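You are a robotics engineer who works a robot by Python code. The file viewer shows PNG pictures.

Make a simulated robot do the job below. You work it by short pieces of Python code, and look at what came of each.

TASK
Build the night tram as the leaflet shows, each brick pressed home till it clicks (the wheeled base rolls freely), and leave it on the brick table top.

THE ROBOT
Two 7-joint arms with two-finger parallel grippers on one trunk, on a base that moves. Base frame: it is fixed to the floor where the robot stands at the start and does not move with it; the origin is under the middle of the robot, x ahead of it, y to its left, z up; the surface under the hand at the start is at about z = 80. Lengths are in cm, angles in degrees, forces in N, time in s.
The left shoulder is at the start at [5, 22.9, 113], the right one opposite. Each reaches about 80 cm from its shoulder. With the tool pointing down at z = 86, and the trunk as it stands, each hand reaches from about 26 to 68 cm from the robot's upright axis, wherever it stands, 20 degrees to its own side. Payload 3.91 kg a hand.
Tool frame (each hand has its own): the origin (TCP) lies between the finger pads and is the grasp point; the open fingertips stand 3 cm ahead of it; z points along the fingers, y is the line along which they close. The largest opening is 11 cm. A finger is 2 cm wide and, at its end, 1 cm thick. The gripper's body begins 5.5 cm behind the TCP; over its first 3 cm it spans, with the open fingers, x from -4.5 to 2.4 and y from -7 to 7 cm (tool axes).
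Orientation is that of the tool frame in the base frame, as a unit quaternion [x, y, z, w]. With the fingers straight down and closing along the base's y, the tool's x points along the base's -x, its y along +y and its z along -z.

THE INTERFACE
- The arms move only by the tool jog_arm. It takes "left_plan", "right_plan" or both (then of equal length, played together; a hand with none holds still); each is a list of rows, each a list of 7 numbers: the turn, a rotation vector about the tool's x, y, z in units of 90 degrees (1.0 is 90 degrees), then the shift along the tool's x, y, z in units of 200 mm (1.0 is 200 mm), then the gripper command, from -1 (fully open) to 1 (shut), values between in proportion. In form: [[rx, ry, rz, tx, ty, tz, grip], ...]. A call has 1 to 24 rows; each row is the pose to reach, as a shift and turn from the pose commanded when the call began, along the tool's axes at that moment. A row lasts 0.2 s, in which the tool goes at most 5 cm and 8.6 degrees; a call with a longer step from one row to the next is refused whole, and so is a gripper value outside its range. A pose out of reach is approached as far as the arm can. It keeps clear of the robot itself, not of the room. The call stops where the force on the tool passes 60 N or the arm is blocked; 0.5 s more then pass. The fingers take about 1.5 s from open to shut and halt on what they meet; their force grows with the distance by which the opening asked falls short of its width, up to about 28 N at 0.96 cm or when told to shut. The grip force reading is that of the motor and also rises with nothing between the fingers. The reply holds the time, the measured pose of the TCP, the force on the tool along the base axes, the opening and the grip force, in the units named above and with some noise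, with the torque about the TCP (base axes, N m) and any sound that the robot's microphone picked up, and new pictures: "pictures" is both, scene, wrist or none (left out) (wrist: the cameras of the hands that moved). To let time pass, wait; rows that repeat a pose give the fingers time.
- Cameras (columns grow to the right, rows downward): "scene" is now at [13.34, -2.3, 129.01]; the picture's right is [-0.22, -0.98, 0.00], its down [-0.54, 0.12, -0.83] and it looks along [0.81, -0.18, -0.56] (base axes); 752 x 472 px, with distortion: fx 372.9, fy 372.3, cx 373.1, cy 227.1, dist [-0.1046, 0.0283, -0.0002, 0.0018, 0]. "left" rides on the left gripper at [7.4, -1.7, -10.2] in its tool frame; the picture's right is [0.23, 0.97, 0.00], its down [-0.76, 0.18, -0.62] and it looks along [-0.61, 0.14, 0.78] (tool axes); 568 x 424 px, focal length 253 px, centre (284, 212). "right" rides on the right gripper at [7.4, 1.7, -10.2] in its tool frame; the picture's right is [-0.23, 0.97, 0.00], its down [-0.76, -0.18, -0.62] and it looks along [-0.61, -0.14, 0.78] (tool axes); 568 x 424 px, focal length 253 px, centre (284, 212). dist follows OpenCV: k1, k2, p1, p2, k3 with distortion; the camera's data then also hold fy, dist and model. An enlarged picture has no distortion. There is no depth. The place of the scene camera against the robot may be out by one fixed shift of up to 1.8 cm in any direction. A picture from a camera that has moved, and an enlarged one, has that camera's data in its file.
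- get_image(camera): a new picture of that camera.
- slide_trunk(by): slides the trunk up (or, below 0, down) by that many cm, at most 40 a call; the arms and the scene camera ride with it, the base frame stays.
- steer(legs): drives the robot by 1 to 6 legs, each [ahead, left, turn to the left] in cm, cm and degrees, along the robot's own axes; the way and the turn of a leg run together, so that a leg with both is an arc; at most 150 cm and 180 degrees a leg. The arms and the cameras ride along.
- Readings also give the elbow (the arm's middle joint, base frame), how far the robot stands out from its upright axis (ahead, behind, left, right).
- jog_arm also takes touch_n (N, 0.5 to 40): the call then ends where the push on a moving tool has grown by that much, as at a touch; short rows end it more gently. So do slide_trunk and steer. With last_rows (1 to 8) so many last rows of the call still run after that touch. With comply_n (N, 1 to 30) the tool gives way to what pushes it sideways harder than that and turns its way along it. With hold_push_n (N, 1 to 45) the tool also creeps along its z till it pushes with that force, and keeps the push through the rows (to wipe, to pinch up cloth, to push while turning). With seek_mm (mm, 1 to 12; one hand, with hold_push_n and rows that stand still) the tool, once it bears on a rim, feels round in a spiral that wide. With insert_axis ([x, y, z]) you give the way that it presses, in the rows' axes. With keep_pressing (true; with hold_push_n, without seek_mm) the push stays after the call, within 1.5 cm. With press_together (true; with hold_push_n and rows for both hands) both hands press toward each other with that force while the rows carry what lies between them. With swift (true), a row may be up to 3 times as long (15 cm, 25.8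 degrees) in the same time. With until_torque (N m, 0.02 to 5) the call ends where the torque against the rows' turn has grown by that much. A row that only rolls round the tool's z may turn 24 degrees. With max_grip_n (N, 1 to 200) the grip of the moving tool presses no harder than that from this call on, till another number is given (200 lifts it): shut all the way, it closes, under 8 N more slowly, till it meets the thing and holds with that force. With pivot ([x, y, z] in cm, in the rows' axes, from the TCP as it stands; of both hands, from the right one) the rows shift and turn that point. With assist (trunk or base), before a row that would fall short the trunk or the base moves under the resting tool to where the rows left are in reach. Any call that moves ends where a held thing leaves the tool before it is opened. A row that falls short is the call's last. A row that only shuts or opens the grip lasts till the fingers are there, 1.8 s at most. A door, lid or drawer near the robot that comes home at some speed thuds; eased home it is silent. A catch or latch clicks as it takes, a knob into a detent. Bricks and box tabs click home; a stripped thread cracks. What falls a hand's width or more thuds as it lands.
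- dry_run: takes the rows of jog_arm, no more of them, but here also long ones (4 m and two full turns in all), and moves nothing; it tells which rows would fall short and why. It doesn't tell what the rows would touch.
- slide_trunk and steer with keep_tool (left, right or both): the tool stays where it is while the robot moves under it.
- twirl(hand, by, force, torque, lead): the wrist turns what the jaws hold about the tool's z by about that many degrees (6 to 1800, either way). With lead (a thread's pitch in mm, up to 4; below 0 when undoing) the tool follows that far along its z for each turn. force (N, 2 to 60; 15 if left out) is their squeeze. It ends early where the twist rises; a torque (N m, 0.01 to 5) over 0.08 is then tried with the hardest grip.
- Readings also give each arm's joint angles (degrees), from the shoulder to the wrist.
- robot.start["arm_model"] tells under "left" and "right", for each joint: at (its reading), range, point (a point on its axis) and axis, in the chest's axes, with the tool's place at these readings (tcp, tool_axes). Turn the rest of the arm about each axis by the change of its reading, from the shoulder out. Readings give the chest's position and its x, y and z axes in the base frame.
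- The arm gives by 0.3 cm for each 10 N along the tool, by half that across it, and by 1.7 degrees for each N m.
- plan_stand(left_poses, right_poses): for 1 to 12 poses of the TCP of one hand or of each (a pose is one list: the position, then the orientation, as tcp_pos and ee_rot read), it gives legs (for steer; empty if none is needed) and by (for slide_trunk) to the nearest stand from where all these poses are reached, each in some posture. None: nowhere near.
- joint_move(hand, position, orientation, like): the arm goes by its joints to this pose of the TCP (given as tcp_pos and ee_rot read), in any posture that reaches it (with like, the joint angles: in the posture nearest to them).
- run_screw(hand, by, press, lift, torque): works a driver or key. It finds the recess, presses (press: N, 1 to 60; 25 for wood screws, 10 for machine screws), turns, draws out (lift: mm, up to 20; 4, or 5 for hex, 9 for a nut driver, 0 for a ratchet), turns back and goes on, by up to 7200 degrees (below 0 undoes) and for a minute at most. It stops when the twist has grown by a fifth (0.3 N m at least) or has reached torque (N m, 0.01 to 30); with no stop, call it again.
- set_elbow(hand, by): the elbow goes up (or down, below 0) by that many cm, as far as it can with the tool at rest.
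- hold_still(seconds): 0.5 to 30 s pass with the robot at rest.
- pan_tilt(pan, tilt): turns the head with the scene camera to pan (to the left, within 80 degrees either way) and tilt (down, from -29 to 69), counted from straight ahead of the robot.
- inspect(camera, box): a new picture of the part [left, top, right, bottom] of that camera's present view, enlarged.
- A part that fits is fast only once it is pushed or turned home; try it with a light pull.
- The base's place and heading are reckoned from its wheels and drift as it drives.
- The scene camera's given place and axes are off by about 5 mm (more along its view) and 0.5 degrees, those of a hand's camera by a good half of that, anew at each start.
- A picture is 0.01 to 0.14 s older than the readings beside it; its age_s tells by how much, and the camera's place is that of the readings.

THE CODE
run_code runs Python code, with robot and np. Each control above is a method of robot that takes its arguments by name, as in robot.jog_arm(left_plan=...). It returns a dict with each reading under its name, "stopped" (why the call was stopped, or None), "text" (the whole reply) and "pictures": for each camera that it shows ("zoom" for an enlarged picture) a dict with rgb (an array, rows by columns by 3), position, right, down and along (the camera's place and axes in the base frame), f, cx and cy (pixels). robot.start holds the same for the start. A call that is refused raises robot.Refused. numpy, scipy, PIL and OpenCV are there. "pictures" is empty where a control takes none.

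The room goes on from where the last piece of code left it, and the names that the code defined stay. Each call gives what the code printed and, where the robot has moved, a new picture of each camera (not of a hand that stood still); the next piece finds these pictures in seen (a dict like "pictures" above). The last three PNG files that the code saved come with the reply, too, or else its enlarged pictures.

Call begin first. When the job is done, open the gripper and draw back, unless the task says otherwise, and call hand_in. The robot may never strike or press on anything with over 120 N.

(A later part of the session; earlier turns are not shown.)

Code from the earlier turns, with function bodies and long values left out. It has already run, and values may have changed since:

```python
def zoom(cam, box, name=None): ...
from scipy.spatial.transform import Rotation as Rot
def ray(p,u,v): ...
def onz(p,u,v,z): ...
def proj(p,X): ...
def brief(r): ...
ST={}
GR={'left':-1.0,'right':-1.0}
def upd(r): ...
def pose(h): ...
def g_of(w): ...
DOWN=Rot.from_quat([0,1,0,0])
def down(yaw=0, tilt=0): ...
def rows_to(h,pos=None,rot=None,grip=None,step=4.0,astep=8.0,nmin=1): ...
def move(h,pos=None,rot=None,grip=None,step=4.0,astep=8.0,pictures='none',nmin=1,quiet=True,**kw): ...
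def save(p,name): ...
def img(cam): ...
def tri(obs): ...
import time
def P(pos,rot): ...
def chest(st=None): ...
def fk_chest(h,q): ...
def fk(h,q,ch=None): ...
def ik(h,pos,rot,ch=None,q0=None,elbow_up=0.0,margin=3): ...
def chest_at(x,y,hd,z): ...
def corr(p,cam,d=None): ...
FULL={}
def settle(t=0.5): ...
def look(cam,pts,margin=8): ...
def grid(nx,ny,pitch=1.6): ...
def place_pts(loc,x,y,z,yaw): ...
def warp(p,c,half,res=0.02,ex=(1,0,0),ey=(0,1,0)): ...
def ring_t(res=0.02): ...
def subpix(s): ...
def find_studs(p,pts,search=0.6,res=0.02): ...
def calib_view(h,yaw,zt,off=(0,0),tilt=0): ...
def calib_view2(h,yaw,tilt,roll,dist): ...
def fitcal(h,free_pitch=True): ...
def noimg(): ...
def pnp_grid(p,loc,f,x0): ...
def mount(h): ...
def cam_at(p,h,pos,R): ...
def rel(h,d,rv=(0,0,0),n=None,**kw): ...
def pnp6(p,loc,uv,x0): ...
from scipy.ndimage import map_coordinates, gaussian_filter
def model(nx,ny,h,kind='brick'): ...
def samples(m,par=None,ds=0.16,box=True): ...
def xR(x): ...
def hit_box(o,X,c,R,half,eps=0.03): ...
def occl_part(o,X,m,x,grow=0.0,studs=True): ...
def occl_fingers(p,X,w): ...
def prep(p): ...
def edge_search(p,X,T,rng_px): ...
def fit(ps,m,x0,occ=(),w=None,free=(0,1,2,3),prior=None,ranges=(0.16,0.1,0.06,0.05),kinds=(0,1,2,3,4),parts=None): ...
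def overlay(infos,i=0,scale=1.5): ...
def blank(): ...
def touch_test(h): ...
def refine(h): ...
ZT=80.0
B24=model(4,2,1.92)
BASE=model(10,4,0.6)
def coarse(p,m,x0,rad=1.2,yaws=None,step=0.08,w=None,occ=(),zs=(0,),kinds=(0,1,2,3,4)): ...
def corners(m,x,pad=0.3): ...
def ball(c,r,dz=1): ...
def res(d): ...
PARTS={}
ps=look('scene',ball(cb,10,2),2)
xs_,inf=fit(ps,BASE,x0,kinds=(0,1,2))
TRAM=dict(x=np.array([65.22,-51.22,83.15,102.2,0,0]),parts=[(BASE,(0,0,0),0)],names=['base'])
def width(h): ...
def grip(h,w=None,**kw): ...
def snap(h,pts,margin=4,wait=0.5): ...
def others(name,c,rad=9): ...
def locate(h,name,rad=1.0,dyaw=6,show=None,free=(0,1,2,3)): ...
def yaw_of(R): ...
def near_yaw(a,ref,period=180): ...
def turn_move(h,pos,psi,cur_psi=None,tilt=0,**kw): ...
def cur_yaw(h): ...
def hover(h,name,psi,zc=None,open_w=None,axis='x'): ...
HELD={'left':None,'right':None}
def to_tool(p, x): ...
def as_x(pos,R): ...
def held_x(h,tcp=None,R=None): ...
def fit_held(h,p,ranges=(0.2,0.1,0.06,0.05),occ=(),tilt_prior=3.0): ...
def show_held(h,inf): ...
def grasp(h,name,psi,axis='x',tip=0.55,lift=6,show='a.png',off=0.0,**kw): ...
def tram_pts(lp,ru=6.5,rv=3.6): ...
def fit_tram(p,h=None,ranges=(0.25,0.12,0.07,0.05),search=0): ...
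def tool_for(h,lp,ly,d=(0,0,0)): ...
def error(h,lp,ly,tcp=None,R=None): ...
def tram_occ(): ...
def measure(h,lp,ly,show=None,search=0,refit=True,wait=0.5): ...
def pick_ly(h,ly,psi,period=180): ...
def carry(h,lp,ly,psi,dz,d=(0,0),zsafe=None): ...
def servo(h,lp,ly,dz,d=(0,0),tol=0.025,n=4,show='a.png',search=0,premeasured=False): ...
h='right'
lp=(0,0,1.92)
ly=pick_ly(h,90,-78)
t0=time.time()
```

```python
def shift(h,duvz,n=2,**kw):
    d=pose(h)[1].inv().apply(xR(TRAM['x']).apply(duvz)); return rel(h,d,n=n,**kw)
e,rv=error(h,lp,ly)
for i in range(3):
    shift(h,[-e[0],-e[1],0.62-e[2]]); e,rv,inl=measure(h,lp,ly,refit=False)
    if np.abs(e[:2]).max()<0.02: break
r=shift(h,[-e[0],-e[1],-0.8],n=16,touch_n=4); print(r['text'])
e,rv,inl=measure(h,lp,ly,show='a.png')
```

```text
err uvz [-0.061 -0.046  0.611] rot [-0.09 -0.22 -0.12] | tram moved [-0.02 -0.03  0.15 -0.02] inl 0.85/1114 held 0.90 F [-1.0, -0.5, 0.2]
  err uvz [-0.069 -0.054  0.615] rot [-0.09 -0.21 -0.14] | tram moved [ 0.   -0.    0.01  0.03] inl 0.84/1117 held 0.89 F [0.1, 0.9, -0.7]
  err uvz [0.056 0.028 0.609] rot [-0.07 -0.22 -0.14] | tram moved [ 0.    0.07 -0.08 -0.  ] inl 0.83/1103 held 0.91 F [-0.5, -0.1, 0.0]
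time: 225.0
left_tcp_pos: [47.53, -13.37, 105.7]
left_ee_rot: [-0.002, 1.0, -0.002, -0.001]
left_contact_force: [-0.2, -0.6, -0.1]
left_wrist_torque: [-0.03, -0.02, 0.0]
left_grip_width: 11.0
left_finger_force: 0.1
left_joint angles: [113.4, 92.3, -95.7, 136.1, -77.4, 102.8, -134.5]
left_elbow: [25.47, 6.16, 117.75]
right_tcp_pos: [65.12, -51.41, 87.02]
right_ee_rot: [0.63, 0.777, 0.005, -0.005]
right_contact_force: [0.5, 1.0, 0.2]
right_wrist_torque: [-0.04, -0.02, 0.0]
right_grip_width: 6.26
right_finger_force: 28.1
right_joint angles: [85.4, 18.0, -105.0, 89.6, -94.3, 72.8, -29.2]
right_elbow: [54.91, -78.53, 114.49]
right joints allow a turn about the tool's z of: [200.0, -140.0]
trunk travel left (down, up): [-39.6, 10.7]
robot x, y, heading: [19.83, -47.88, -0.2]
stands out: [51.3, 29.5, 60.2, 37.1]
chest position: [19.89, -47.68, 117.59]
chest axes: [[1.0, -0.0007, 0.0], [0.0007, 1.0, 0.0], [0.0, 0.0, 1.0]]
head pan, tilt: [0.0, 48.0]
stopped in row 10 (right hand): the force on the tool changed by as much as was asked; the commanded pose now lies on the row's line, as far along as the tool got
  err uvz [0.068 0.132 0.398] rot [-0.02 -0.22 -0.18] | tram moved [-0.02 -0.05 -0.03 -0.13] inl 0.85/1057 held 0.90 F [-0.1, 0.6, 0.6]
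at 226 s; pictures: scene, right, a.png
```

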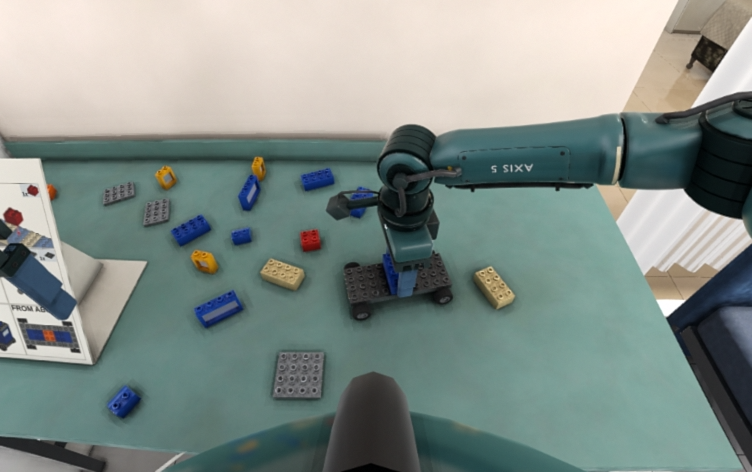

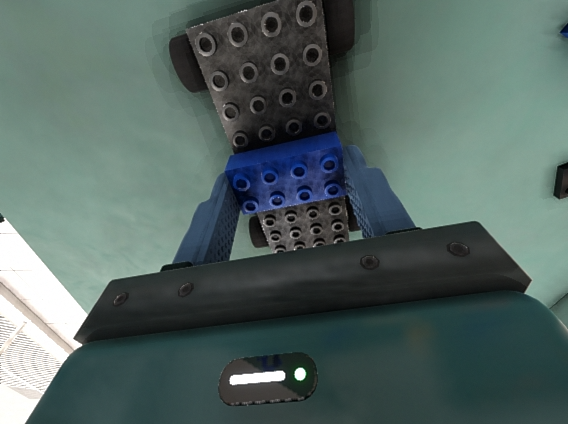

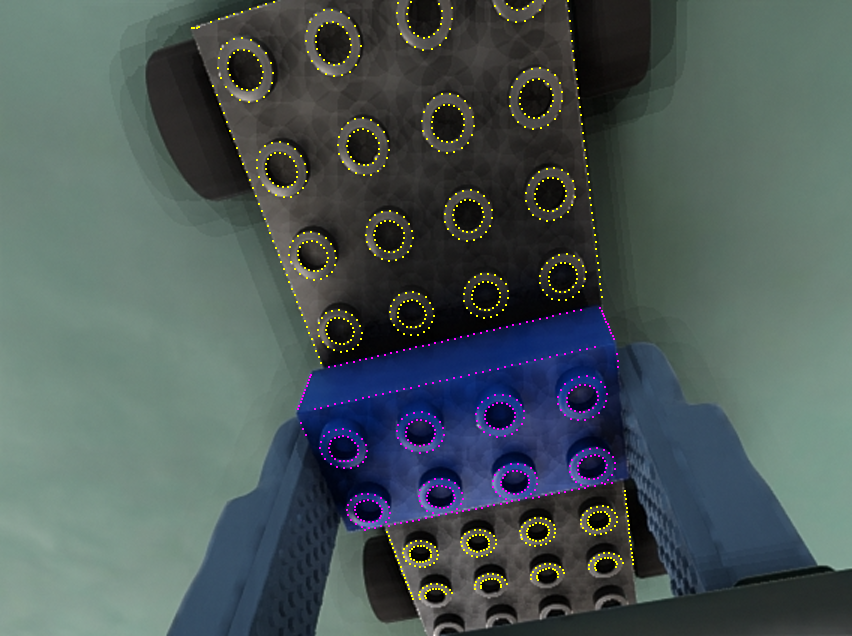

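```python
shift(h,[0,0,1.2]); print('up'); e,rv,inl=measure(h,lp,ly,refit=False)
def test(label,d,n,**kw):
    global e
    e0=e; r=shift(h,d,n=n,**kw); print(label,d,n,kw,r['stopped']); e,rv,inl=measure(h,lp,ly,refit=False); print('      slip',(e-e0-d).round(3))
test('a',[0,0,-0.6],1); test('a',[0,0,0.6],1)
test('b',[0,0,-0.6],12); test('b',[0,0,0.6],3)
test('c',[0,0,-0.6],12,touch_n=4); test('c',[0,0,0.6],3)
test('d',[0,0,-0.6],3,touch_n=4); test('d',[0.04,-0.04,0.3],2); test('d',[-0.04,0.04,-0.3],2); test('d',[0.02,0.02,0.2],1); test('d',[-0.02,-0.02,-0.2],1)
blank()
```

```text
up
  err uvz [0.061 0.081 1.622] rot [-0.09 -0.16 -0.14] | tram moved [-0.04  0.02 -0.09  0.12] inl 0.83/1078 held 0.89 F [-1.1, -0.3, -0.2]
a [0, 0, -0.6] 1 {} None
  err uvz [0.074 0.144 1.013] rot [-0.04 -0.19 -0.15] | tram moved [-0.   -0.1   0.1   0.01] inl 0.86/1127 held 0.89 F [0.7, -0.1, -0.2]
      slip [ 0.013  0.063 -0.008]
a [0, 0, 0.6] 1 {} None
  err uvz [0.073 0.12  1.587] rot [-0.1  -0.19 -0.15] | tram moved [ 0.05  0.11  0.07 -0.01] inl 0.83/1073 held 0.90 F [0.3, 0.0, 0.3]
      slip [-0.001 -0.024 -0.026]
b [0, 0, -0.6] 12 {} None
  err uvz [0.045 0.05  1.017] rot [-0.04 -0.2  -0.16] | tram moved [ 0.07 -0.12 -0.02  0.02] inl 0.86/1126 held 0.90 F [-0.5, 0.1, 0.2]
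      slip [-0.028 -0.071  0.029]
b [0, 0, 0.6] 3 {} None
  err uvz [0.279 0.03  1.646] rot [-0.24  1.03 -0.01] | tram moved [-0.06  0.03 -0.17 -0.16] inl 0.42/1085 held 0.90 F [0.3, 0.7, -0.2]
      slip [ 0.234 -0.019  0.029]
c [0, 0, -0.6] 12 {'touch_n': 4} None
  err uvz [0.266 0.072 1.062] rot [-0.44  1.04  0.01] | tram moved [ 0.    0.05  0.02 -0.02] inl 0.43/1127 held 0.91 F [-0.5, 0.0, -0.1]
      slip [-0.013  0.042  0.016]
c [0, 0, 0.6] 3 {} None
  err uvz [0.089 0.064 1.664] rot [-0.17  1.11 -0.04] | tram moved [0.01 0.14 0.07 0.05] inl 0.64/1093 held 0.91 F [0.0, -1.1, 0.5]
      slip [-0.177 -0.008  0.003]
d [0, 0, -0.6] 3 {'touch_n': 4} None
  err uvz [-0.088  0.079  0.838] rot [-0.42  0.92 -0.01] | tram moved [-0.03  0.03  0.12 -0.04] inl 0.35/1119 held 0.90 F [1.1, -1.2, -0.2]
      slip [-0.176  0.015 -0.227]
d [0.04, -0.04, 0.3] 2 {} None
  err uvz [-0.07   0.05   1.323] rot [-1.15  0.38 -0.09] | tram moved [-0.02 -0.02 -0.1   0.08] inl 0.36/1073 held 0.90 F [0.0, 0.2, 0.1]
      slip [-0.022  0.011  0.186]
d [-0.04, 0.04, -0.3] 2 {} None
  err uvz [0.017 0.042 0.925] rot [-0.07 -0.2  -0.16] | tram moved [-0.02 -0.03  0.02  0.08] inl 0.85/1128 held 0.89 F [0.3, 0.1, 0.1]
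      slip [ 0.127 -0.048 -0.098]
d [0.02, 0.02, 0.2] 1 {} None
  err uvz [0.017 0.038 1.129] rot [-0.04 -0.2  -0.15] | tram moved [-0.02 -0.05 -0.02 -0.02] inl 0.85/1110 held 0.90 F [-0.4, 0.3, -0.9]
      slip [-0.02  -0.024  0.004]
d [-0.02, -0.02, -0.2] 1 {} None
  err uvz [0.017 0.041 0.917] rot [-0.05 -0.23 -0.15] | tram moved [ 0.   -0.01  0.03  0.01] inl 0.85/1128 held 0.90 F [-0.8, -0.1, -0.4]
      slip [ 0.02   0.023 -0.012]
at 244 s; pictures: scene, right
```

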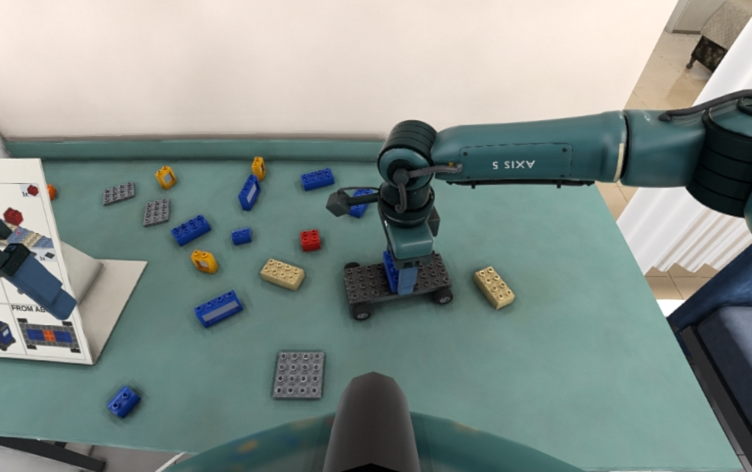

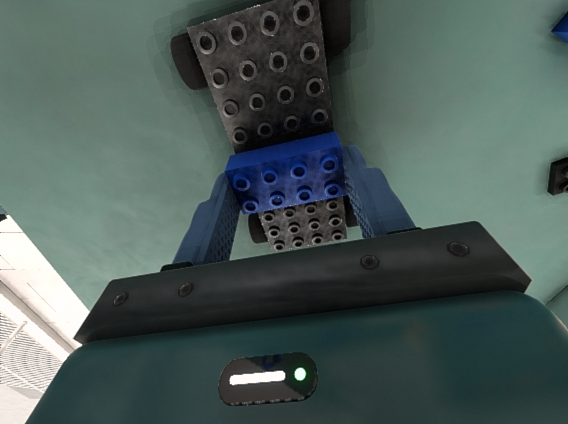

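```python
def model_pts(parts,ds=0.16):
    L=[];TL=[];K=[]
    for mm,lp_,ly_ in parts:
        a,b,k=samples(mm,ds=ds); Rl=Rot.from_euler('z',ly_,degrees=True); L.append(Rl.apply(a)+lp_); TL.append(Rl.apply(b)); K.append(k)
    return np.concatenate(L),np.concatenate(TL),np.concatenate(K)
def coarse2(p,parts,x0,ru=0.4,rv=0.4,step=0.05,zs=(-0.15,0,0.15),yaws=(0,),w=None,occ=(),kinds=(0,1,2,4)):
    ims=prep(p); sc=p['f']/np.linalg.norm(np.array(x0[:3])-p['position']); sg=max(0.5,0.025*sc)
    gx=[gaussian_filter(i,sg,order=(0,1)) for i in ims]; gy=[gaussian_filter(i,sg,order=(1,0)) for i in ims]
    Jxx=sum(a*a for a in gx);Jyy=sum(a*a for a in gy);Jxy=sum(a*b for a,b in zip(gx,gy)); H,W=Jxx.shape
    L,T,K=model_pts(parts); k=np.isin(K,kinds); L,T=L[k],T[k]
    R=xR(x0); X=R.apply(L)+x0[:3]; o=p['position']; uv=proj(p,X)
    k=(uv[:,0]>0)&(uv[:,0]<W)&(uv[:,1]>0)&(uv[:,1]<H); L,T,X=L[k],T[k],X[k]; hid=np.zeros(len(X),bool)
    for mm,lp_,ly_ in parts: hid|=occl_part(o,X,mm,as_x(R.apply(lp_)+x0[:3],R*Rot.from_euler('z',ly_,degrees=True)))
    for mm,xx in occ: hid|=occl_part(o,X,mm,xx,0.25)
    if w is not None: hid|=occl_fingers(p,X,w)
    L,T=L[~hid],T[~hid]
    if len(L)>700: k=np.random.RandomState(0).choice(len(L),700,replace=False); L,T=L[k],T[k]
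    D=np.array([[a,b] for a in np.arange(-ru,ru+1e-6,step) for b in np.arange(-rv,rv+1e-6,step)]); best=(-1,None)
    for dy in yaws:
      for dz in zs:
        x=np.array(x0,float); x[2]+=dz; x[3]+=dy; R=xR(x); X=R.apply(L)+x[:3]; eu=R.apply([1,0,0]); ev=R.apply([0,1,0])
        uv=proj(p,X); t=proj(p,X+R.apply(T)*0.01)-uv; t/=np.linalg.norm(t,axis=1,keepdims=True); nx_,ny_=-t[:,1],t[:,0]
        Ja=(proj(p,X+eu*0.1)-uv)*10; Jb=(proj(p,X+ev*0.1)-uv)*10
        Q=uv[None]+D[:,0,None,None]*Ja[None]+D[:,1,None,None]*Jb[None]
        u=np.clip(Q[...,0].astype(int),0,W-1); v=np.clip(Q[...,1].astype(int),0,H-1)
        en=Jxx[v,u]*nx_**2+2*Jxy[v,u]*nx_*ny_+Jyy[v,u]*ny_**2; et=Jxx[v,u]+Jyy[v,u]-en
        s=(np.maximum(en-et,0)**0.25).mean(1); i=s.argmax()
        if s[i]>best[0]: y=x.copy(); y[:3]+=eu*D[i,0]+ev*D[i,1]; best=(s[i],y)
    return best[1]
TZ=83.13
def fit_tram(p,h=None,search=0,tilt0=True):
    occ=[(HELD[h]['m'],held_x(h,p['tcp'],p['R']))] if h and HELD[h] else []
    w=width(h)+0.1 if h else None; x0=TRAM['x'].copy()
    if tilt0: x0[4:]=0; x0[2]=TZ
    x0=coarse2(p,TRAM['parts'],x0,ru=0.4 if not search else 0.7,rv=0.4 if not search else 0.7,yaws=(0,) if not search else (-1.5,-0.75,0,0.75,1.5),w=w,occ=occ)
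    return fit(p,None,x0,parts=TRAM['parts'],occ=occ,w=w,free=range(6),prior=(9,9,0.5,30,0.7,0.7),ranges=(0.08,0.06,0.05),kinds=(0,1,2,4))
t0=time.time(); e,rv,inl=measure(h,lp,ly); print(time.time()-t0)
shift(h,[-e[0],-e[1],0.55-e[2]],n=2); e,rv,inl=measure(h,lp,ly,refit=False)
shift(h,[-e[0],-e[1],-0.25],n=2); e,rv,inl=measure(h,lp,ly,refit=False)
shift(h,[0,0,-0.25],n=2); e,rv,inl=measure(h,lp,ly,show='a.png'); print(ST['text'])
```

```text
err uvz [0.018 0.04  0.923] rot [-0.13 -0.2  -0.12] | tram moved [-0.    0.   -0.01 -0.01] inl 0.84/1128 held 0.90 F [-1.0, 0.0, 0.3]
2.464043617248535
  err uvz [0.021 0.042 0.563] rot [-0.07 -0.2  -0.13] | tram moved [-0.04  0.05  0.01  0.01] inl 0.83/1103 held 0.91 F [-0.1, 0.7, -0.1]
  err uvz [ 0.094 -0.073  0.397] rot [-0.11 -0.18 -0.12] | tram moved [ 0.03 -0.05  0.06 -0.01] inl 0.84/1053 held 0.90 F [0.6, 0.5, 1.9]
  err uvz [ 0.094 -0.072  0.397] rot [-0.14 -0.12 -0.14] | tram moved [ 0.    0.02 -0.01 -0.06] inl 0.83/1053 held 0.92 F [1.8, 1.0, 5.8]
time: 248.5
left_tcp_pos: [47.51, -13.37, 105.69]
left_ee_rot: [-0.002, 1.0, -0.002, -0.001]
left_contact_force: [-0.6, -0.4, -0.5]
left_mean force: [-0.29, -0.31, 0.08]
left_wrist_torque: [0.01, -0.02, 0.0]
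left_grip_width: 11.0
left_finger_force: 0.1
left_joint angles: [113.3, 92.3, -95.7, 136.1, -77.5, 102.7, -134.5]
left_elbow: [25.47, 6.16, 117.75]
right_tcp_pos: [65.22, -51.29, 87.09]
right_ee_rot: [0.63, 0.776, 0.006, -0.003]
right_contact_force: [1.8, 1.0, 5.8]
right_mean force: [1.74, 0.37, 6.71]
right_wrist_torque: [-0.08, 0.04, 0.0]
right_grip_width: 6.26
right_finger_force: 27.4
right_joint angles: [85.1, 17.9, -104.6, 89.3, -94.6, 73.1, -29.3]
right_elbow: [54.47, -78.38, 114.44]
trunk travel left (down, up): [-39.6, 10.7]
robot x, y, heading: [19.83, -47.88, -0.2]
stands out: [51.4, 29.5, 60.2, 37.0]
chest position: [19.87, -47.68, 117.59]
chest axes: [[1.0, -0.0007, 0.0003], [0.0007, 1.0, -0.0001], [-0.0003, 0.0001, 1.0]]
head pan, tilt: [0.0, 48.0]
at 249 s; pictures: scene, right, a.png
```

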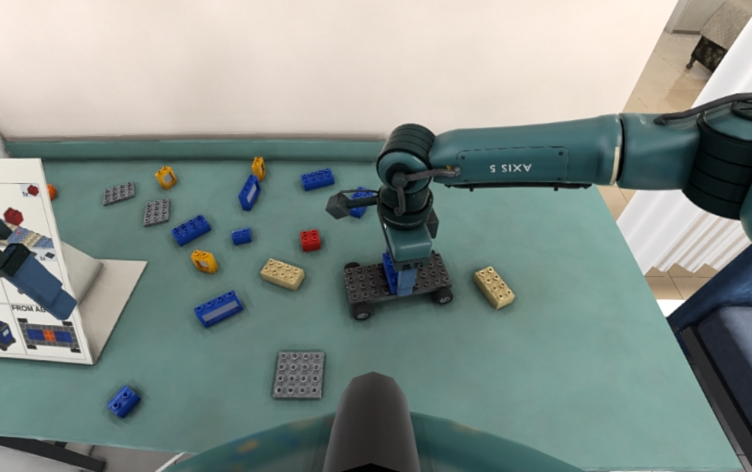

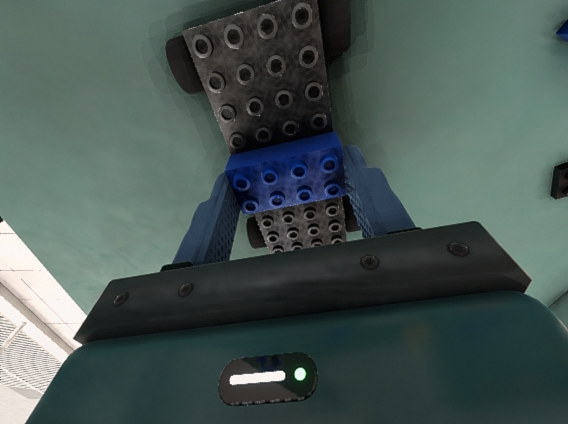

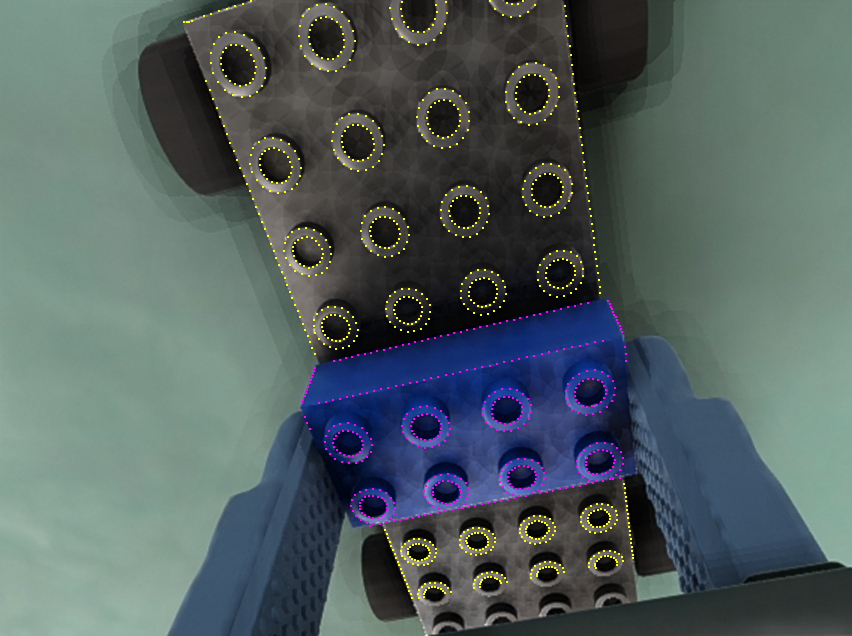

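```python
shift(h,[0,0,0.41+0.15+0.6],n=2); shift(h,[0,0,-0.6],n=3); e,rv,inl=measure(h,lp,ly,refit=False)
for i in range(6):
    c=np.array([-e[0],-e[1],0.55-e[2]]) if i%2==0 else np.zeros(3)
    shift(h,c+[0,0,0.6],n=2); shift(h,[0,0,-0.6],n=3); e0=e; e,rv,inl=measure(h,lp,ly,refit=False); print('      cmd',c,'slip',e-e0-c,ST['right_joint angles'],ST['chest position'])
blank()
```

```text
err uvz [ 0.104 -0.003  0.641] rot [-0.11 -0.19 -0.13] | tram moved [ 0.12  0.07 -0.06  0.06] inl 0.83/1099 held 0.90 F [-0.1, 0.0, -0.1]
  err uvz [0.004 0.009 0.545] rot [-0.1  -0.18 -0.13] | tram moved [-0.01 -0.1   0.04 -0.  ] inl 0.84/1103 held 0.91 F [-0.2, 0.2, -0.4]
      cmd [-0.104  0.003 -0.091] slip [ 0.004  0.009 -0.005] [85.2, 18.3, -104.4, 89.7, -94.5, 73.3, -29.3] [19.89, -47.68, 117.59]
  err uvz [-0.008 -0.059  0.566] rot [-0.07 -0.21 -0.13] | tram moved [-0.04 -0.08 -0.11  0.01] inl 0.83/1106 held 0.90 F [-0.2, -0.4, 0.6]
      cmd [0. 0. 0.] slip [-0.013 -0.068  0.021] [85.1, 18.3, -104.3, 89.5, -94.5, 73.3, -29.5] [19.89, -47.68, 117.59]
  err uvz [0.009 0.043 0.567] rot [-0.03 -0.17 -0.14] | tram moved [-0.03  0.05 -0.    0.  ] inl 0.82/1106 held 0.91 F [-0.1, 0.5, 0.4]
      cmd [ 0.008  0.059 -0.016] slip [0.009 0.043 0.017] [85.1, 18.3, -104.3, 89.8, -94.6, 73.4, -29.3] [19.89, -47.68, 117.59]
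  err uvz [-0.046  0.057  0.593] rot [-0.05 -0.19 -0.14] | tram moved [-0.03  0.06  0.09  0.  ] inl 0.84/1114 held 0.90 F [-0.2, 0.4, 0.2]
      cmd [0. 0. 0.] slip [-0.055  0.014  0.027] [85.1, 18.4, -104.3, 89.9, -94.6, 73.4, -29.3] [19.89, -47.68, 117.59]
  err uvz [-0.03  -0.046  0.569] rot [-0.04 -0.18 -0.14] | tram moved [ 0.14 -0.12  0.03  0.  ] inl 0.85/1108 held 0.90 F [0.4, -0.1, -0.5]
      cmd [ 0.046 -0.057 -0.043] slip [-0.03  -0.046  0.019] [85.0, 18.3, -104.2, 89.6, -94.6, 73.4, -29.5] [19.89, -47.68, 117.59]
  err uvz [-0.037 -0.053  0.534] rot [-0.06 -0.19 -0.14] | tram moved [-0.16  0.11 -0.   -0.  ] inl 0.83/1106 held 0.91 F [-0.5, -0.1, -0.7]
      cmd [0. 0. 0.] slip [-0.007 -0.007 -0.035] [85.0, 18.3, -104.2, 89.5, -94.6, 73.4, -29.5] [19.89, -47.68, 117.59]
at 264 s; pictures: scene
```

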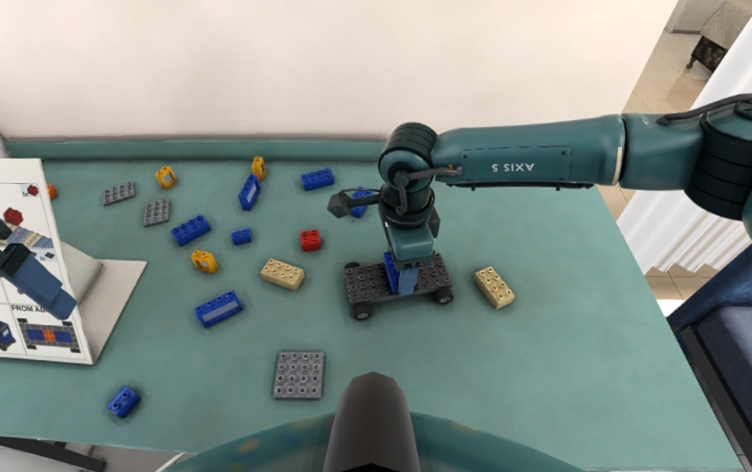

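```python
shift(h,[0.02,0.02,-0.25],n=2); e,rv,inl=measure(h,lp,ly,refit=False); print(ST['right_mean force'])
shift(h,[0,0,-0.25],n=2); e,rv,inl=measure(h,lp,ly,refit=False); print(ST['right_mean force'])
r=shift(h,[0,0,-0.25],n=2); print([ (k,v) for k,v in r.items() if 'sound' in k or 'heard' in k], r['text'][-200:]); e,rv,inl=measure(h,lp,ly,show='a.png'); print(ST['right_mean force'])
```

```text
err uvz [-0.044  0.001  0.313] rot [-0.14 -0.22  0.04] | tram moved [ 0.02 -0.19  0.02 -0.19] inl 0.86/1061 held 0.91 F [1.2, 0.7, 2.1]
[1.26, 0.09, 1.92]
  err uvz [-0.043 -0.002  0.3  ] rot [-0.13 -0.24  0.05] | tram moved [-0.    0.04 -0.01 -0.01] inl 0.83/1057 held 0.92 F [0.1, 0.2, 6.7]
[-0.14, -0.01, 6.73]
[] 83, -47.88, -0.2]
stands out: [51.4, 29.5, 60.2, 37.1]
chest position: [19.72, -47.71, 117.59]
chest axes: [[1.0, -0.0008, 0.0009], [0.0008, 1.0, 0.0], [-0.0009, 0.0, 1.0]]
head pan, tilt: [0.0, 48.0]
  err uvz [-0.044 -0.002  0.28 ] rot [-0.22 -0.3   0.07] | tram moved [ 0.04  0.3  -0.1  -0.01] inl 0.80/1053 held 0.91 F [-1.7, 0.1, 11.3]
[-0.9, -0.11, 10.83]
at 267 s; pictures: scene, a.png
```

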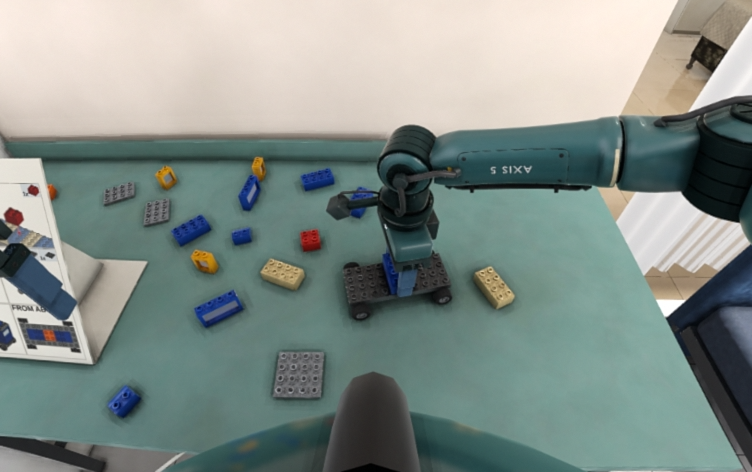

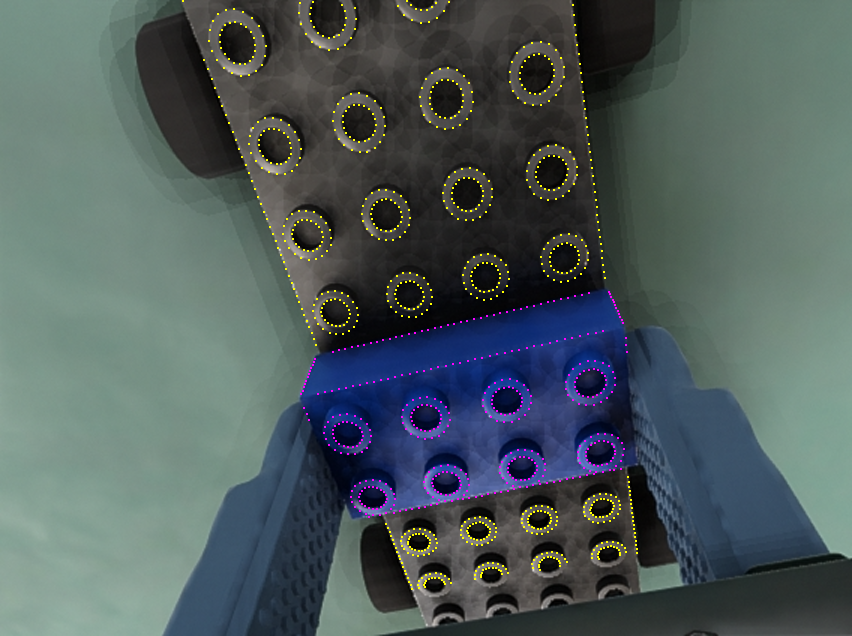

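```python
def tail(r):
    t=r['text'].split('\n'); i=[k for k,l in enumerate(t) if l.startswith('head pan')][0]
    return ' | '.join(t[i+1:]+[l for l in t[:i] if 'sound' in l or 'heard' in l or 'click' in l])
def push(h,F,n=8,**kw):
    r=upd(robot.jog_arm(**{h+'_plan':[[0,0,0,0,0,0,GR[h]]]*n},pictures='none',hold_push_n=F,**kw))
    print('  push',F,'->',r[h+'_tcp_pos'],r[h+'_contact_force'],tail(r)); return r
for F in(18,25):
    r=push(h,F); e,rv,inl=measure(h,lp,ly,show='a.png')
    if 'click' in r['text']: break
print(r['text'])
```

```text
push 18 -> [65.24, -51.29, 86.9] [-3.4, -0.3, 19.6] 
  err uvz [-0.042 -0.005  0.252] rot [-0.23 -0.47  0.08] | tram moved [-0.01  0.05  0.06 -0.08] inl 0.84/1050 held 0.91 F [-4.0, -1.2, 17.9]
  push 25 -> [65.26, -51.25, 86.62] [-4.1, -1.5, 25.2] 
  err uvz [-0.045  0.    -0.017] rot [-0.05 -0.39  0.04] | tram moved [ 0.03  0.02 -0.01  0.01] inl 0.83/1012 held 0.92 F [-4.1, 0.0, 25.1]
time: 271.1
left_tcp_pos: [47.31, -13.23, 105.77]
left_ee_rot: [-0.002, 1.0, -0.002, 0.0]
left_contact_force: [0.4, 0.4, -0.7]
left_mean force: [-0.22, -0.16, 0.17]
left_wrist_torque: [-0.02, 0.04, -0.01]
left_grip_width: 11.0
left_finger_force: 0.1
left_joint angles: [113.3, 92.3, -95.7, 136.1, -77.5, 102.7, -134.5]
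left_elbow: [25.6, 6.13, 117.66]
right_tcp_pos: [65.26, -51.25, 86.62]
right_ee_rot: [0.63, 0.776, 0.007, -0.005]
right_contact_force: [-4.1, -1.5, 25.2]
right_mean force: [-3.28, -0.72, 22.46]
right_wrist_torque: [-0.02, 0.23, 0.04]
right_grip_width: 6.26
right_finger_force: 27.5
right_joint angles: [84.1, 17.8, -104.3, 88.7, -95.1, 72.9, -29.7]
right_elbow: [54.18, -78.21, 114.01]
right joints allow a turn about the tool's z of: [200.0, -140.0]
trunk travel left (down, up): [-39.6, 10.7]
robot x, y, heading: [19.83, -47.88, -0.2]
stands out: [51.3, 29.5, 60.2, 37.0]
chest position: [19.71, -47.78, 117.58]
chest axes: [[1.0, -0.0008, 0.0023], [0.0008, 1.0, -0.0001], [-0.0023, 0.0001, 1.0]]
head pan, tilt: [0.0, 48.0]
at 272 s; pictures: scene, right, a.png
```

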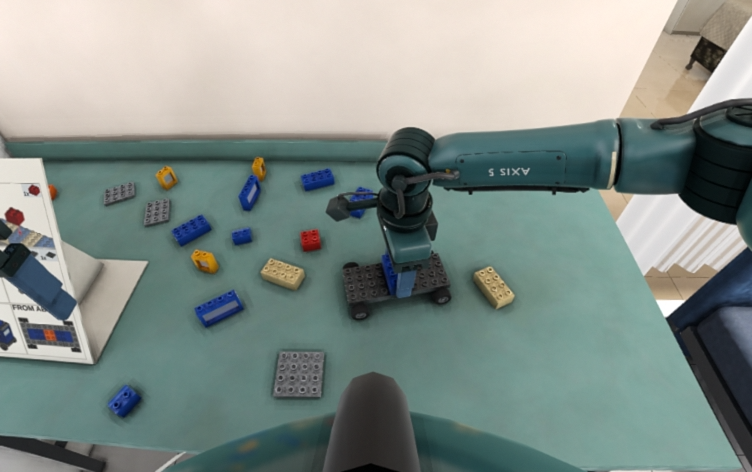

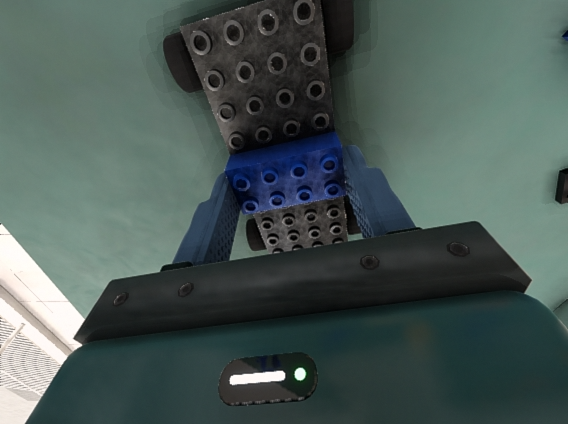

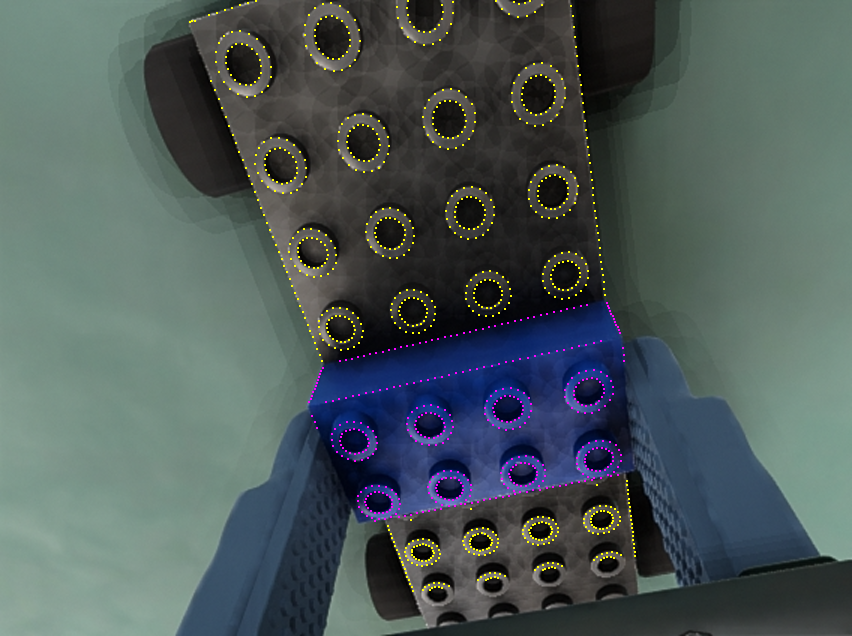

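```python
print([k for k in ST.keys()])
for k in ST:
    if 'sound' in k or 'hear' in k or 'mic' in k: print(k,ST[k])
KNOWN=set(robot.start.keys())|{'left_mean force','right_mean force'}
SOUNDS=[]
def upd(r):
    for k,v in r.items():
        if k!='pictures': ST[k]=v
    for l in r['text'].split('\n'):
        if any(s in l.lower() for s in('sound','heard','click','thud','crack')): SOUNDS.append((r.get('time'),l)); print('  ** ',l)
    return r
r=push(h,30,n=8); r=settle(); print(r['text'][-300:])
```

```text
['stopped', 'text', 'time', 'left_tcp_pos', 'left_ee_rot', 'left_contact_force', 'left_wrist_torque', 'left_grip_width', 'left_finger_force', 'left_joint angles', 'left_elbow', 'right_tcp_pos', 'right_ee_rot', 'right_contact_force', 'right_wrist_torque', 'right_grip_width', 'right_finger_force', 'right_joint angles', 'right_elbow', 'trunk travel left (down, up)', 'robot x, y, heading', 'stands out', 'chest position', 'chest axes', 'head pan, tilt', "left joints allow a turn about the tool's z of", "right joints allow a turn about the tool's z of", 'left_mean force', 'right_mean force', 'stopped in row 12 (left hand)', 'stopped in row 9 (right hand)', 'stopped in row 10 (right hand)']
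  push 30 -> [65.27, -51.24, 86.62] [-5.2, -1.1, 28.1] 
[54.18, -78.21, 114.01]
trunk travel left (down, up): [-39.6, 10.7]
robot x, y, heading: [19.83, -47.88, -0.2]
stands out: [51.3, 29.5, 60.2, 36.9]
chest position: [19.69, -47.78, 117.58]
chest axes: [[1.0, -0.0008, 0.0026], [0.0008, 1.0, -0.0001], [-0.0026, 0.0001, 1.0]]
head pan, tilt: [0.0, 48.0]
at 274 s; pictures: scene
```

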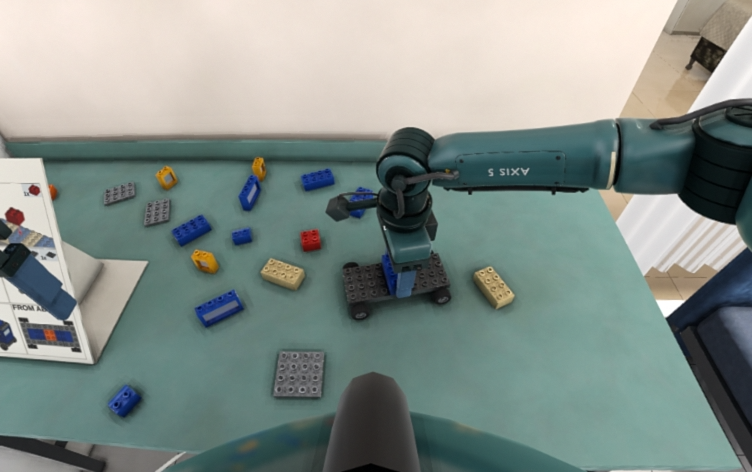

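```python
STD=('time:','left_','right_','trunk travel','robot x','stands out','chest ','head pan','left joints allow','right joints allow')
def odd(r): return [l for l in r['text'].split('\n') if l and not l.startswith(STD)]
def upd(r):
    for k,v in r.items():
        if k!='pictures': ST[k]=v
    for l in odd(r):
        if not l.startswith('stopped in row'): SOUNDS.append((r.get('time'),l)); print('  ** ',l)
    return r
r=push(h,38,n=12); r=settle(); e,rv,inl=measure(h,lp,ly)
p=look('scene',ball(TRAM['x'][:3],5,2),2); save(p,'a.png')
```

```text
**  heard: click
  push 38 -> [65.18, -51.04, 86.2] [-5.6, -1.8, 37.9] heard: click
  err uvz [ 0.207  0.01  -0.136] rot [ 0.11 -5.89  0.1 ] | tram moved [-0.1   0.21 -0.03  0.15] inl 0.80/1002 held 0.46 F [-5.7, -0.8, 38.1]
at 278 s; pictures: scene, right, a.png
```

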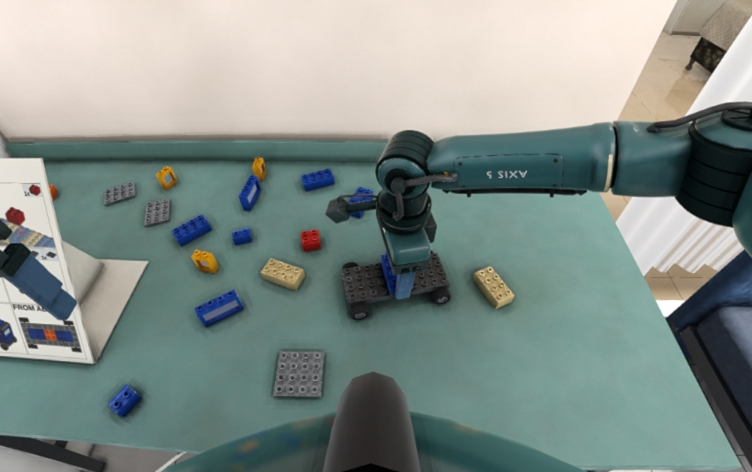

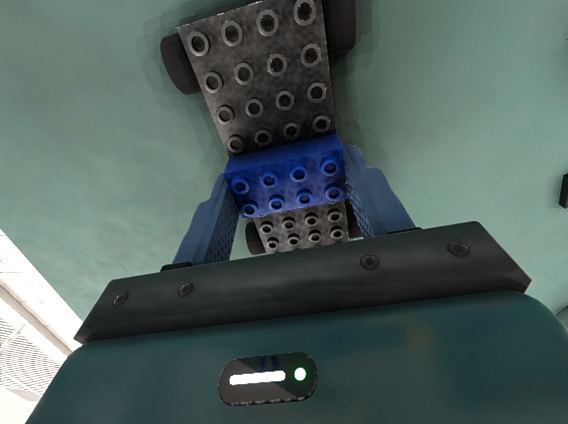

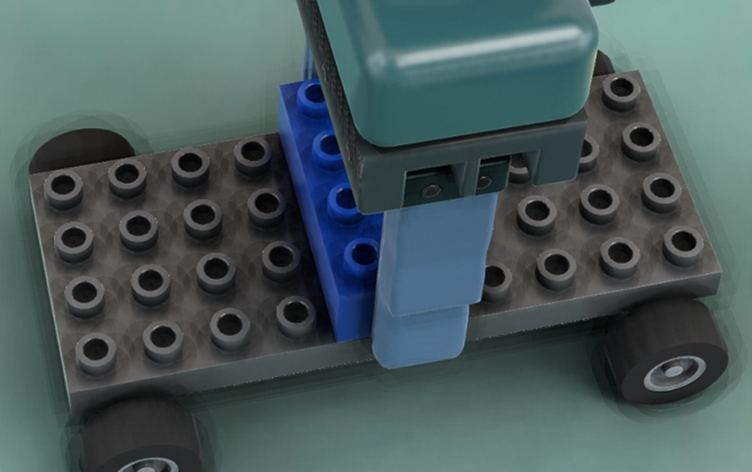

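```python
def fz(h): return ST.get(h+'_mean force',ST[h+'_contact_force'])[2]
def unload(h,goal=2.0):
    settle()
    for i in range(6):
        F=fz(h)
        if F<goal+1.5: break
        d=max(0.12,(F-goal)*0.032); rel(h,(0,0,-d),n=2); settle(); print('   unload %.1f -> %.1f by %.2f'%(F,fz(h),d))
def release(h,extra=1.4,lift=6):
    unload(h); w=width(h); grip(h,w+extra); r=rel(h,(0,0,-2),n=4); r=rel(h,(0,0,2-lift),n=2); HELD[h]=None
def add_part(name,m,lp,ly):
    TRAM['parts'].append((m,tuple(lp),ly)); TRAM['names'].append(name)
release(h); add_part('blueA',B24,lp,90)
p=snap(h,tram_pts((0,0,0),9)); xx,it=fit_tram(p,h,search=1); print(xx,it['inl']); TRAM['x']=xx
x1,i1=fit(p,B24,np.r_[xR(xx).apply(lp)+xx[:3],xx[3]+90,0,0],free=range(6)); print(xR(xx).inv().apply(x1[:3]-xx[:3]),x1[3:]-xx[3:],i1['inl'])
save(overlay(it),'a.png')
```

```text
unload 37.7 -> 13.9 by 1.14
   unload 13.9 -> 6.4 by 0.38
   unload 6.4 -> 4.4 by 0.14
   unload 4.4 -> 3.2 by 0.12
[ 65.274 -51.231  83.189 101.899   0.199  -0.132] 0.8344718864950079
[-0.007 -0.004  1.904] [90.286  0.264  0.877] 0.9407114624505929
at 286 s; pictures: scene, right, a.png
```

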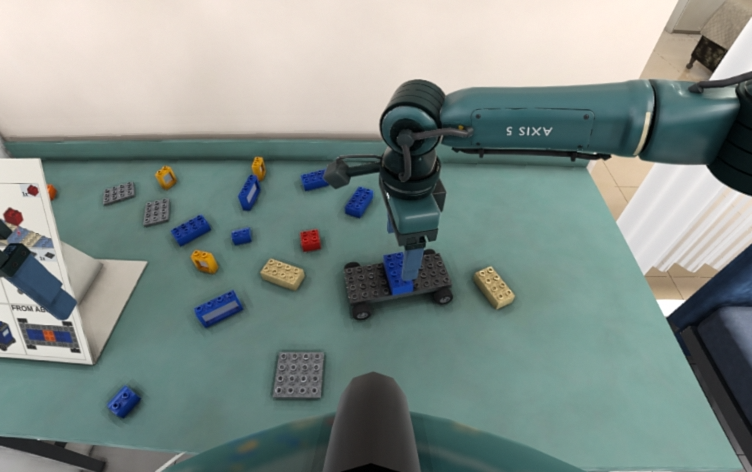

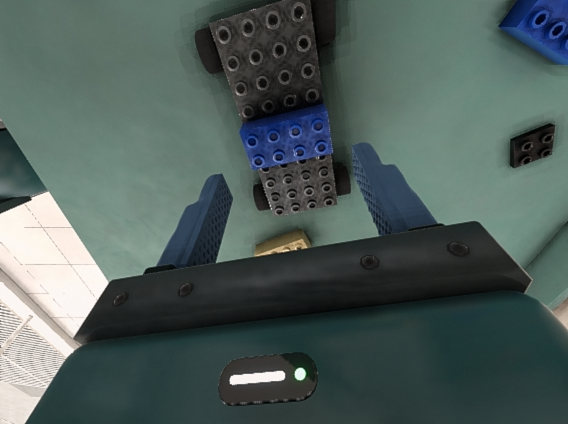

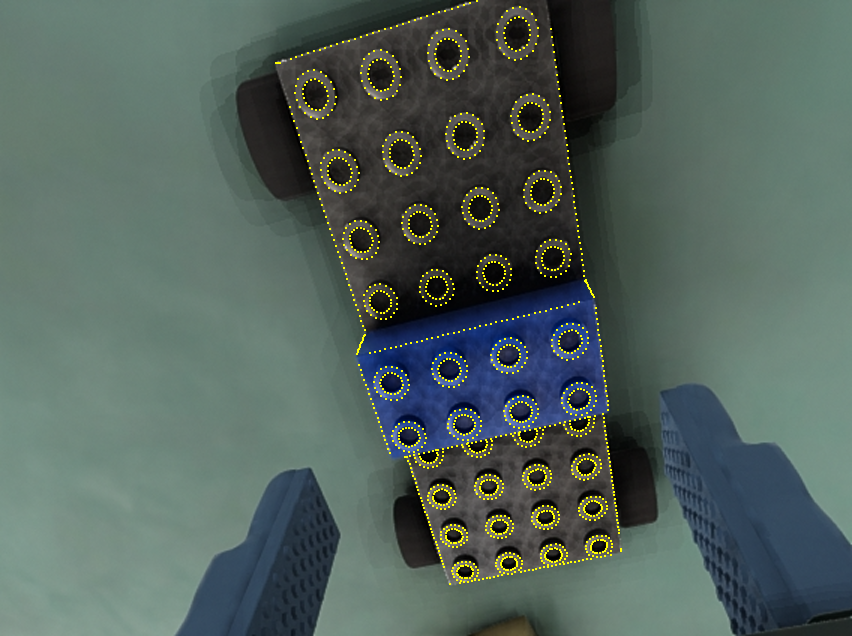

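```python
def grasp(h,name,psi,axis='x',tip=0.55,lift=6,show='a.png',off=0.0,**kw):
    m,x=PARTS[name]
    def tgt(xx):
        ps_=near_yaw(xx[3]-(90 if axis=='x' else 0),psi); R=down(ps_)
        return np.r_[xx[:2],xx[2]-m['h']+tip+3]+R.apply([off,0,0]),R
    pos,R=tgt(x); pos[2]=ZT+tip+3
    up=max(1.0,m['h']+0.43+0.6-tip)
    move(h,pos+[0,0,up],R,step=2)
    xx,inf=locate(h,name,rad=0.4,dyaw=2); pos,R=tgt(xx)
    if inf['inl']<0.55: raise RuntimeError('poor fit')
    move(h,pos+[0,0,up],R); r=move(h,pos+[0,0,0.6],R,step=0.6,touch_n=4)
    if r['stopped']: raise RuntimeError('touched on the way down')
    xx,inf=locate(h,name,rad=0.32,dyaw=0); pos,R=tgt(xx)
    if inf['inl']<0.55: raise RuntimeError('poor fit')
    r=move(h,pos,R,step=0.2,touch_n=4)
    if r['stopped']: print('touch at the end'); rel(h,(0,0,-0.11))
    r=grip(h,None,**kw); print('  grip',r[h+'_grip_width'],r[h+'_finger_force'],r[h+'_contact_force'])
    HELD[h]=dict(name=name,m=m,t=R.inv().apply(xx[:3]-pos),R=R.inv()*xR(xx))
    rel(h,(0,0,-1.0),n=3); rel(h,(0,0,1.0-lift),n=max(2,int(lift/2)))
    del PARTS[name]
    p=snap(h,corners(m,held_x(h),0.7)); xx,inf=fit_held(h,p); show_held(h,inf)
    if show: save(overlay(inf,scale=1),show)
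def fit_held(h,p,occ=(),tilt_prior=3.0,ru=0.3):
    H=HELD[h]; x0=held_x(h,p['tcp'],p['R']); w=width(h)+0.1
    x0=coarse2(p,[(H['m'],(0,0,0),0)],x0,ru=ru,rv=ru,step=0.04,zs=(-0.2,-0.1,0,0.1,0.2,0.3,0.4),w=w,kinds=(0,1,2,3,4))
    xx,inf=fit(p,H['m'],x0,w=w,free=range(6),prior=(1,1,0.3,10,tilt_prior,tilt_prior),ranges=(0.1,0.07,0.05,0.04),occ=occ)
    H['t'],H['R']=to_tool(p,xx); return xx,inf
def measure(h,lp,ly,show=None,search=0,refit=True,wait=0.5,tilt0=True):
    if wait: settle(wait)
    pts=np.vstack([tram_pts(lp),corners(HELD[h]['m'],held_x(h),0.3)])
    p=snap(h,pts,wait=0)
    if refit:
        ph=snap(h,corners(HELD[h]['m'],held_x(h),0.6),wait=0); xh,ih=fit_held(h,ph)
    xh,ih2=fit(p,HELD[h]['m'],held_x(h),w=width(h)+0.1,free=(0,1),ranges=(0.06,))
    xx,it=fit_tram(p,h,search=search,tilt0=tilt0); d=xx-TRAM['x']; TRAM['x']=xx
    e,rv=error(h,lp,ly); print('  uvz',e.round(3),'rot',rv.round(2),'| tram d',d[:4].round(2),'tilt',xx[4:].round(1),'inl %.2f/%d held %.2f'%(it['inl'],it['n'],ih2['inl']),'F',ST[h+'_mean force'])
    if show: save(overlay([it,ih2],scale=1.2),show)
    return e,rv,it['inl']
def approach(h,lp,ly,psi,away=(0,0),wall=0.0,minl=0.5):
    """bring the held part to 0.65 cm over its seat; away: side step that keeps it off a neighbour 'wall' cm high"""
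    away=np.array(away,float); dz=max(1.8,wall+0.43+0.8) if wall else 1.8
    carry(h,lp,ly,psi,dz,away); e,rv,inl=measure(h,lp,ly,search=1,show='a.png')
    if inl<minl: raise RuntimeError('poor tram fit')
    if wall:
        pos,R=tool_for(h,lp,ly,(away[0],away[1],dz-0.2)); move(h,pos,R,nmin=2); e,rv,inl=measure(h,lp,ly,refit=False)
    pos,R=tool_for(h,lp,ly,(away[0],away[1],1.0)); r=move(h,pos,R,step=0.4,astep=1,nmin=2,touch_n=4)
    if r['stopped']: raise RuntimeError('touch on approach')
    e,rv,inl=measure(h,lp,ly,refit=False,show='a.png')
    if inl<minl: raise RuntimeError('poor tram fit')
    if abs(rv[2])>0.3 or np.abs(rv[:2]).max()>0.8:
        pos,R=tool_for(h,lp,ly,(away[0],away[1],0.85)); move(h,pos,R,nmin=2); e,rv,inl=measure(h,lp,ly,refit=False,show='a.png')
    return e,rv
def enter(h,lp,ly,aim=(-0.01,0),tries=8,minl=0.5):
    aim=np.array(aim,float); e,rv=error(h,lp,ly)
    for k in range(tries):
        c=aim-e[:2]; shift(h,[c[0],c[1],0.66-e[2]],n=2) if e[2]>0.78 else (shift(h,[c[0],c[1],0.95-e[2]],n=2),shift(h,[0,0,-0.29],n=2))
        e,rv,inl=measure(h,lp,ly,refit=False)
        if inl<minl: raise RuntimeError('poor tram fit')
        c=aim-e[:2]
        if np.abs(c).max()>0.11: continue
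        shift(h,[c[0]*0.6,c[1]*0.6,0.12-e[2]],n=3); e,rv,inl=measure(h,lp,ly,refit=False,show='a.png')
        if e[2]<0.345 and np.abs(e[:2]).max()<0.09: print('  entered'); return True
        up=max(0,fz(h))*0.055+0.35; shift(h,[0,0,up],n=2); e,rv,inl=measure(h,lp,ly,refit=True)
    return False
def press(h,lp,ly,Fs=(20,27,31,34,37,40),n=8):
    for F in Fs:
        k=len(SOUNDS); push(h,F,n=n)
        if any('click' in s[1] for s in SOUNDS[k:]): return True
        settle()
        if any('click' in s[1] for s in SOUNDS[k:]): return True
    return False
hover(h,'tanB',-65,zc=90.5); locate(h,'tanB'); grasp(h,'tanB',-65,tip=0.7)
lp=(-3.2,0,1.92); ly=pick_ly(h,90,-78)
approach(h,lp,ly,-78,away=(-0.22,0),wall=1.92)
```

```text
tanB [ 64.456 -66.832  81.9    24.78 ] moved [-0.12 -0.17 -0.02 -0.06] inl 1.00
  tanB [ 64.533 -66.765  81.767  24.713] moved [ 0.08  0.07 -0.13 -0.07] inl 0.99
  tanB [ 64.407 -66.865  81.891  24.759] moved [-0.13 -0.1   0.12  0.05] inl 0.98
  grip 6.25 27.9 [-0.2, -0.2, 0.6]
  held in hand [-0.08 -0.03 -1.81 90.09 -0.61 -0.03] inl 0.94 w 6.25 Fg 28.0
right at [ 66.17 -54.32  91.5 ] err 0.38 cm 0.2 deg F [-0.2 -0.4  0. ]
  uvz [-0.305 -0.036  3.2  ] rot [-0.39 -0.53  0.33] | tram d [-0.05 -0.08 -0.05 -0.11] tilt [0.1 0.2] inl 0.56/1376 held 0.89 F [-0.01, 0.07, -0.17]
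  uvz [-0.295  0.067  2.986] rot [ 0.26 -0.22 -0.19] | tram d [-0.02  0.09 -0.16  0.11] tilt [0.2 0.3] inl 0.55/1366 held 0.89 F [-0.16, 0.11, 0.02]
  uvz [-0.206  0.043  1.144] rot [-0.12  0.69 -0.2 ] | tram d [0.04 0.04 0.14 0.01] tilt [ 0.2 -0. ] inl 0.58/1345 held 0.88 F [0.16, 0.09, 0.23]
at 303 s; pictures: scene, right, a.png
```

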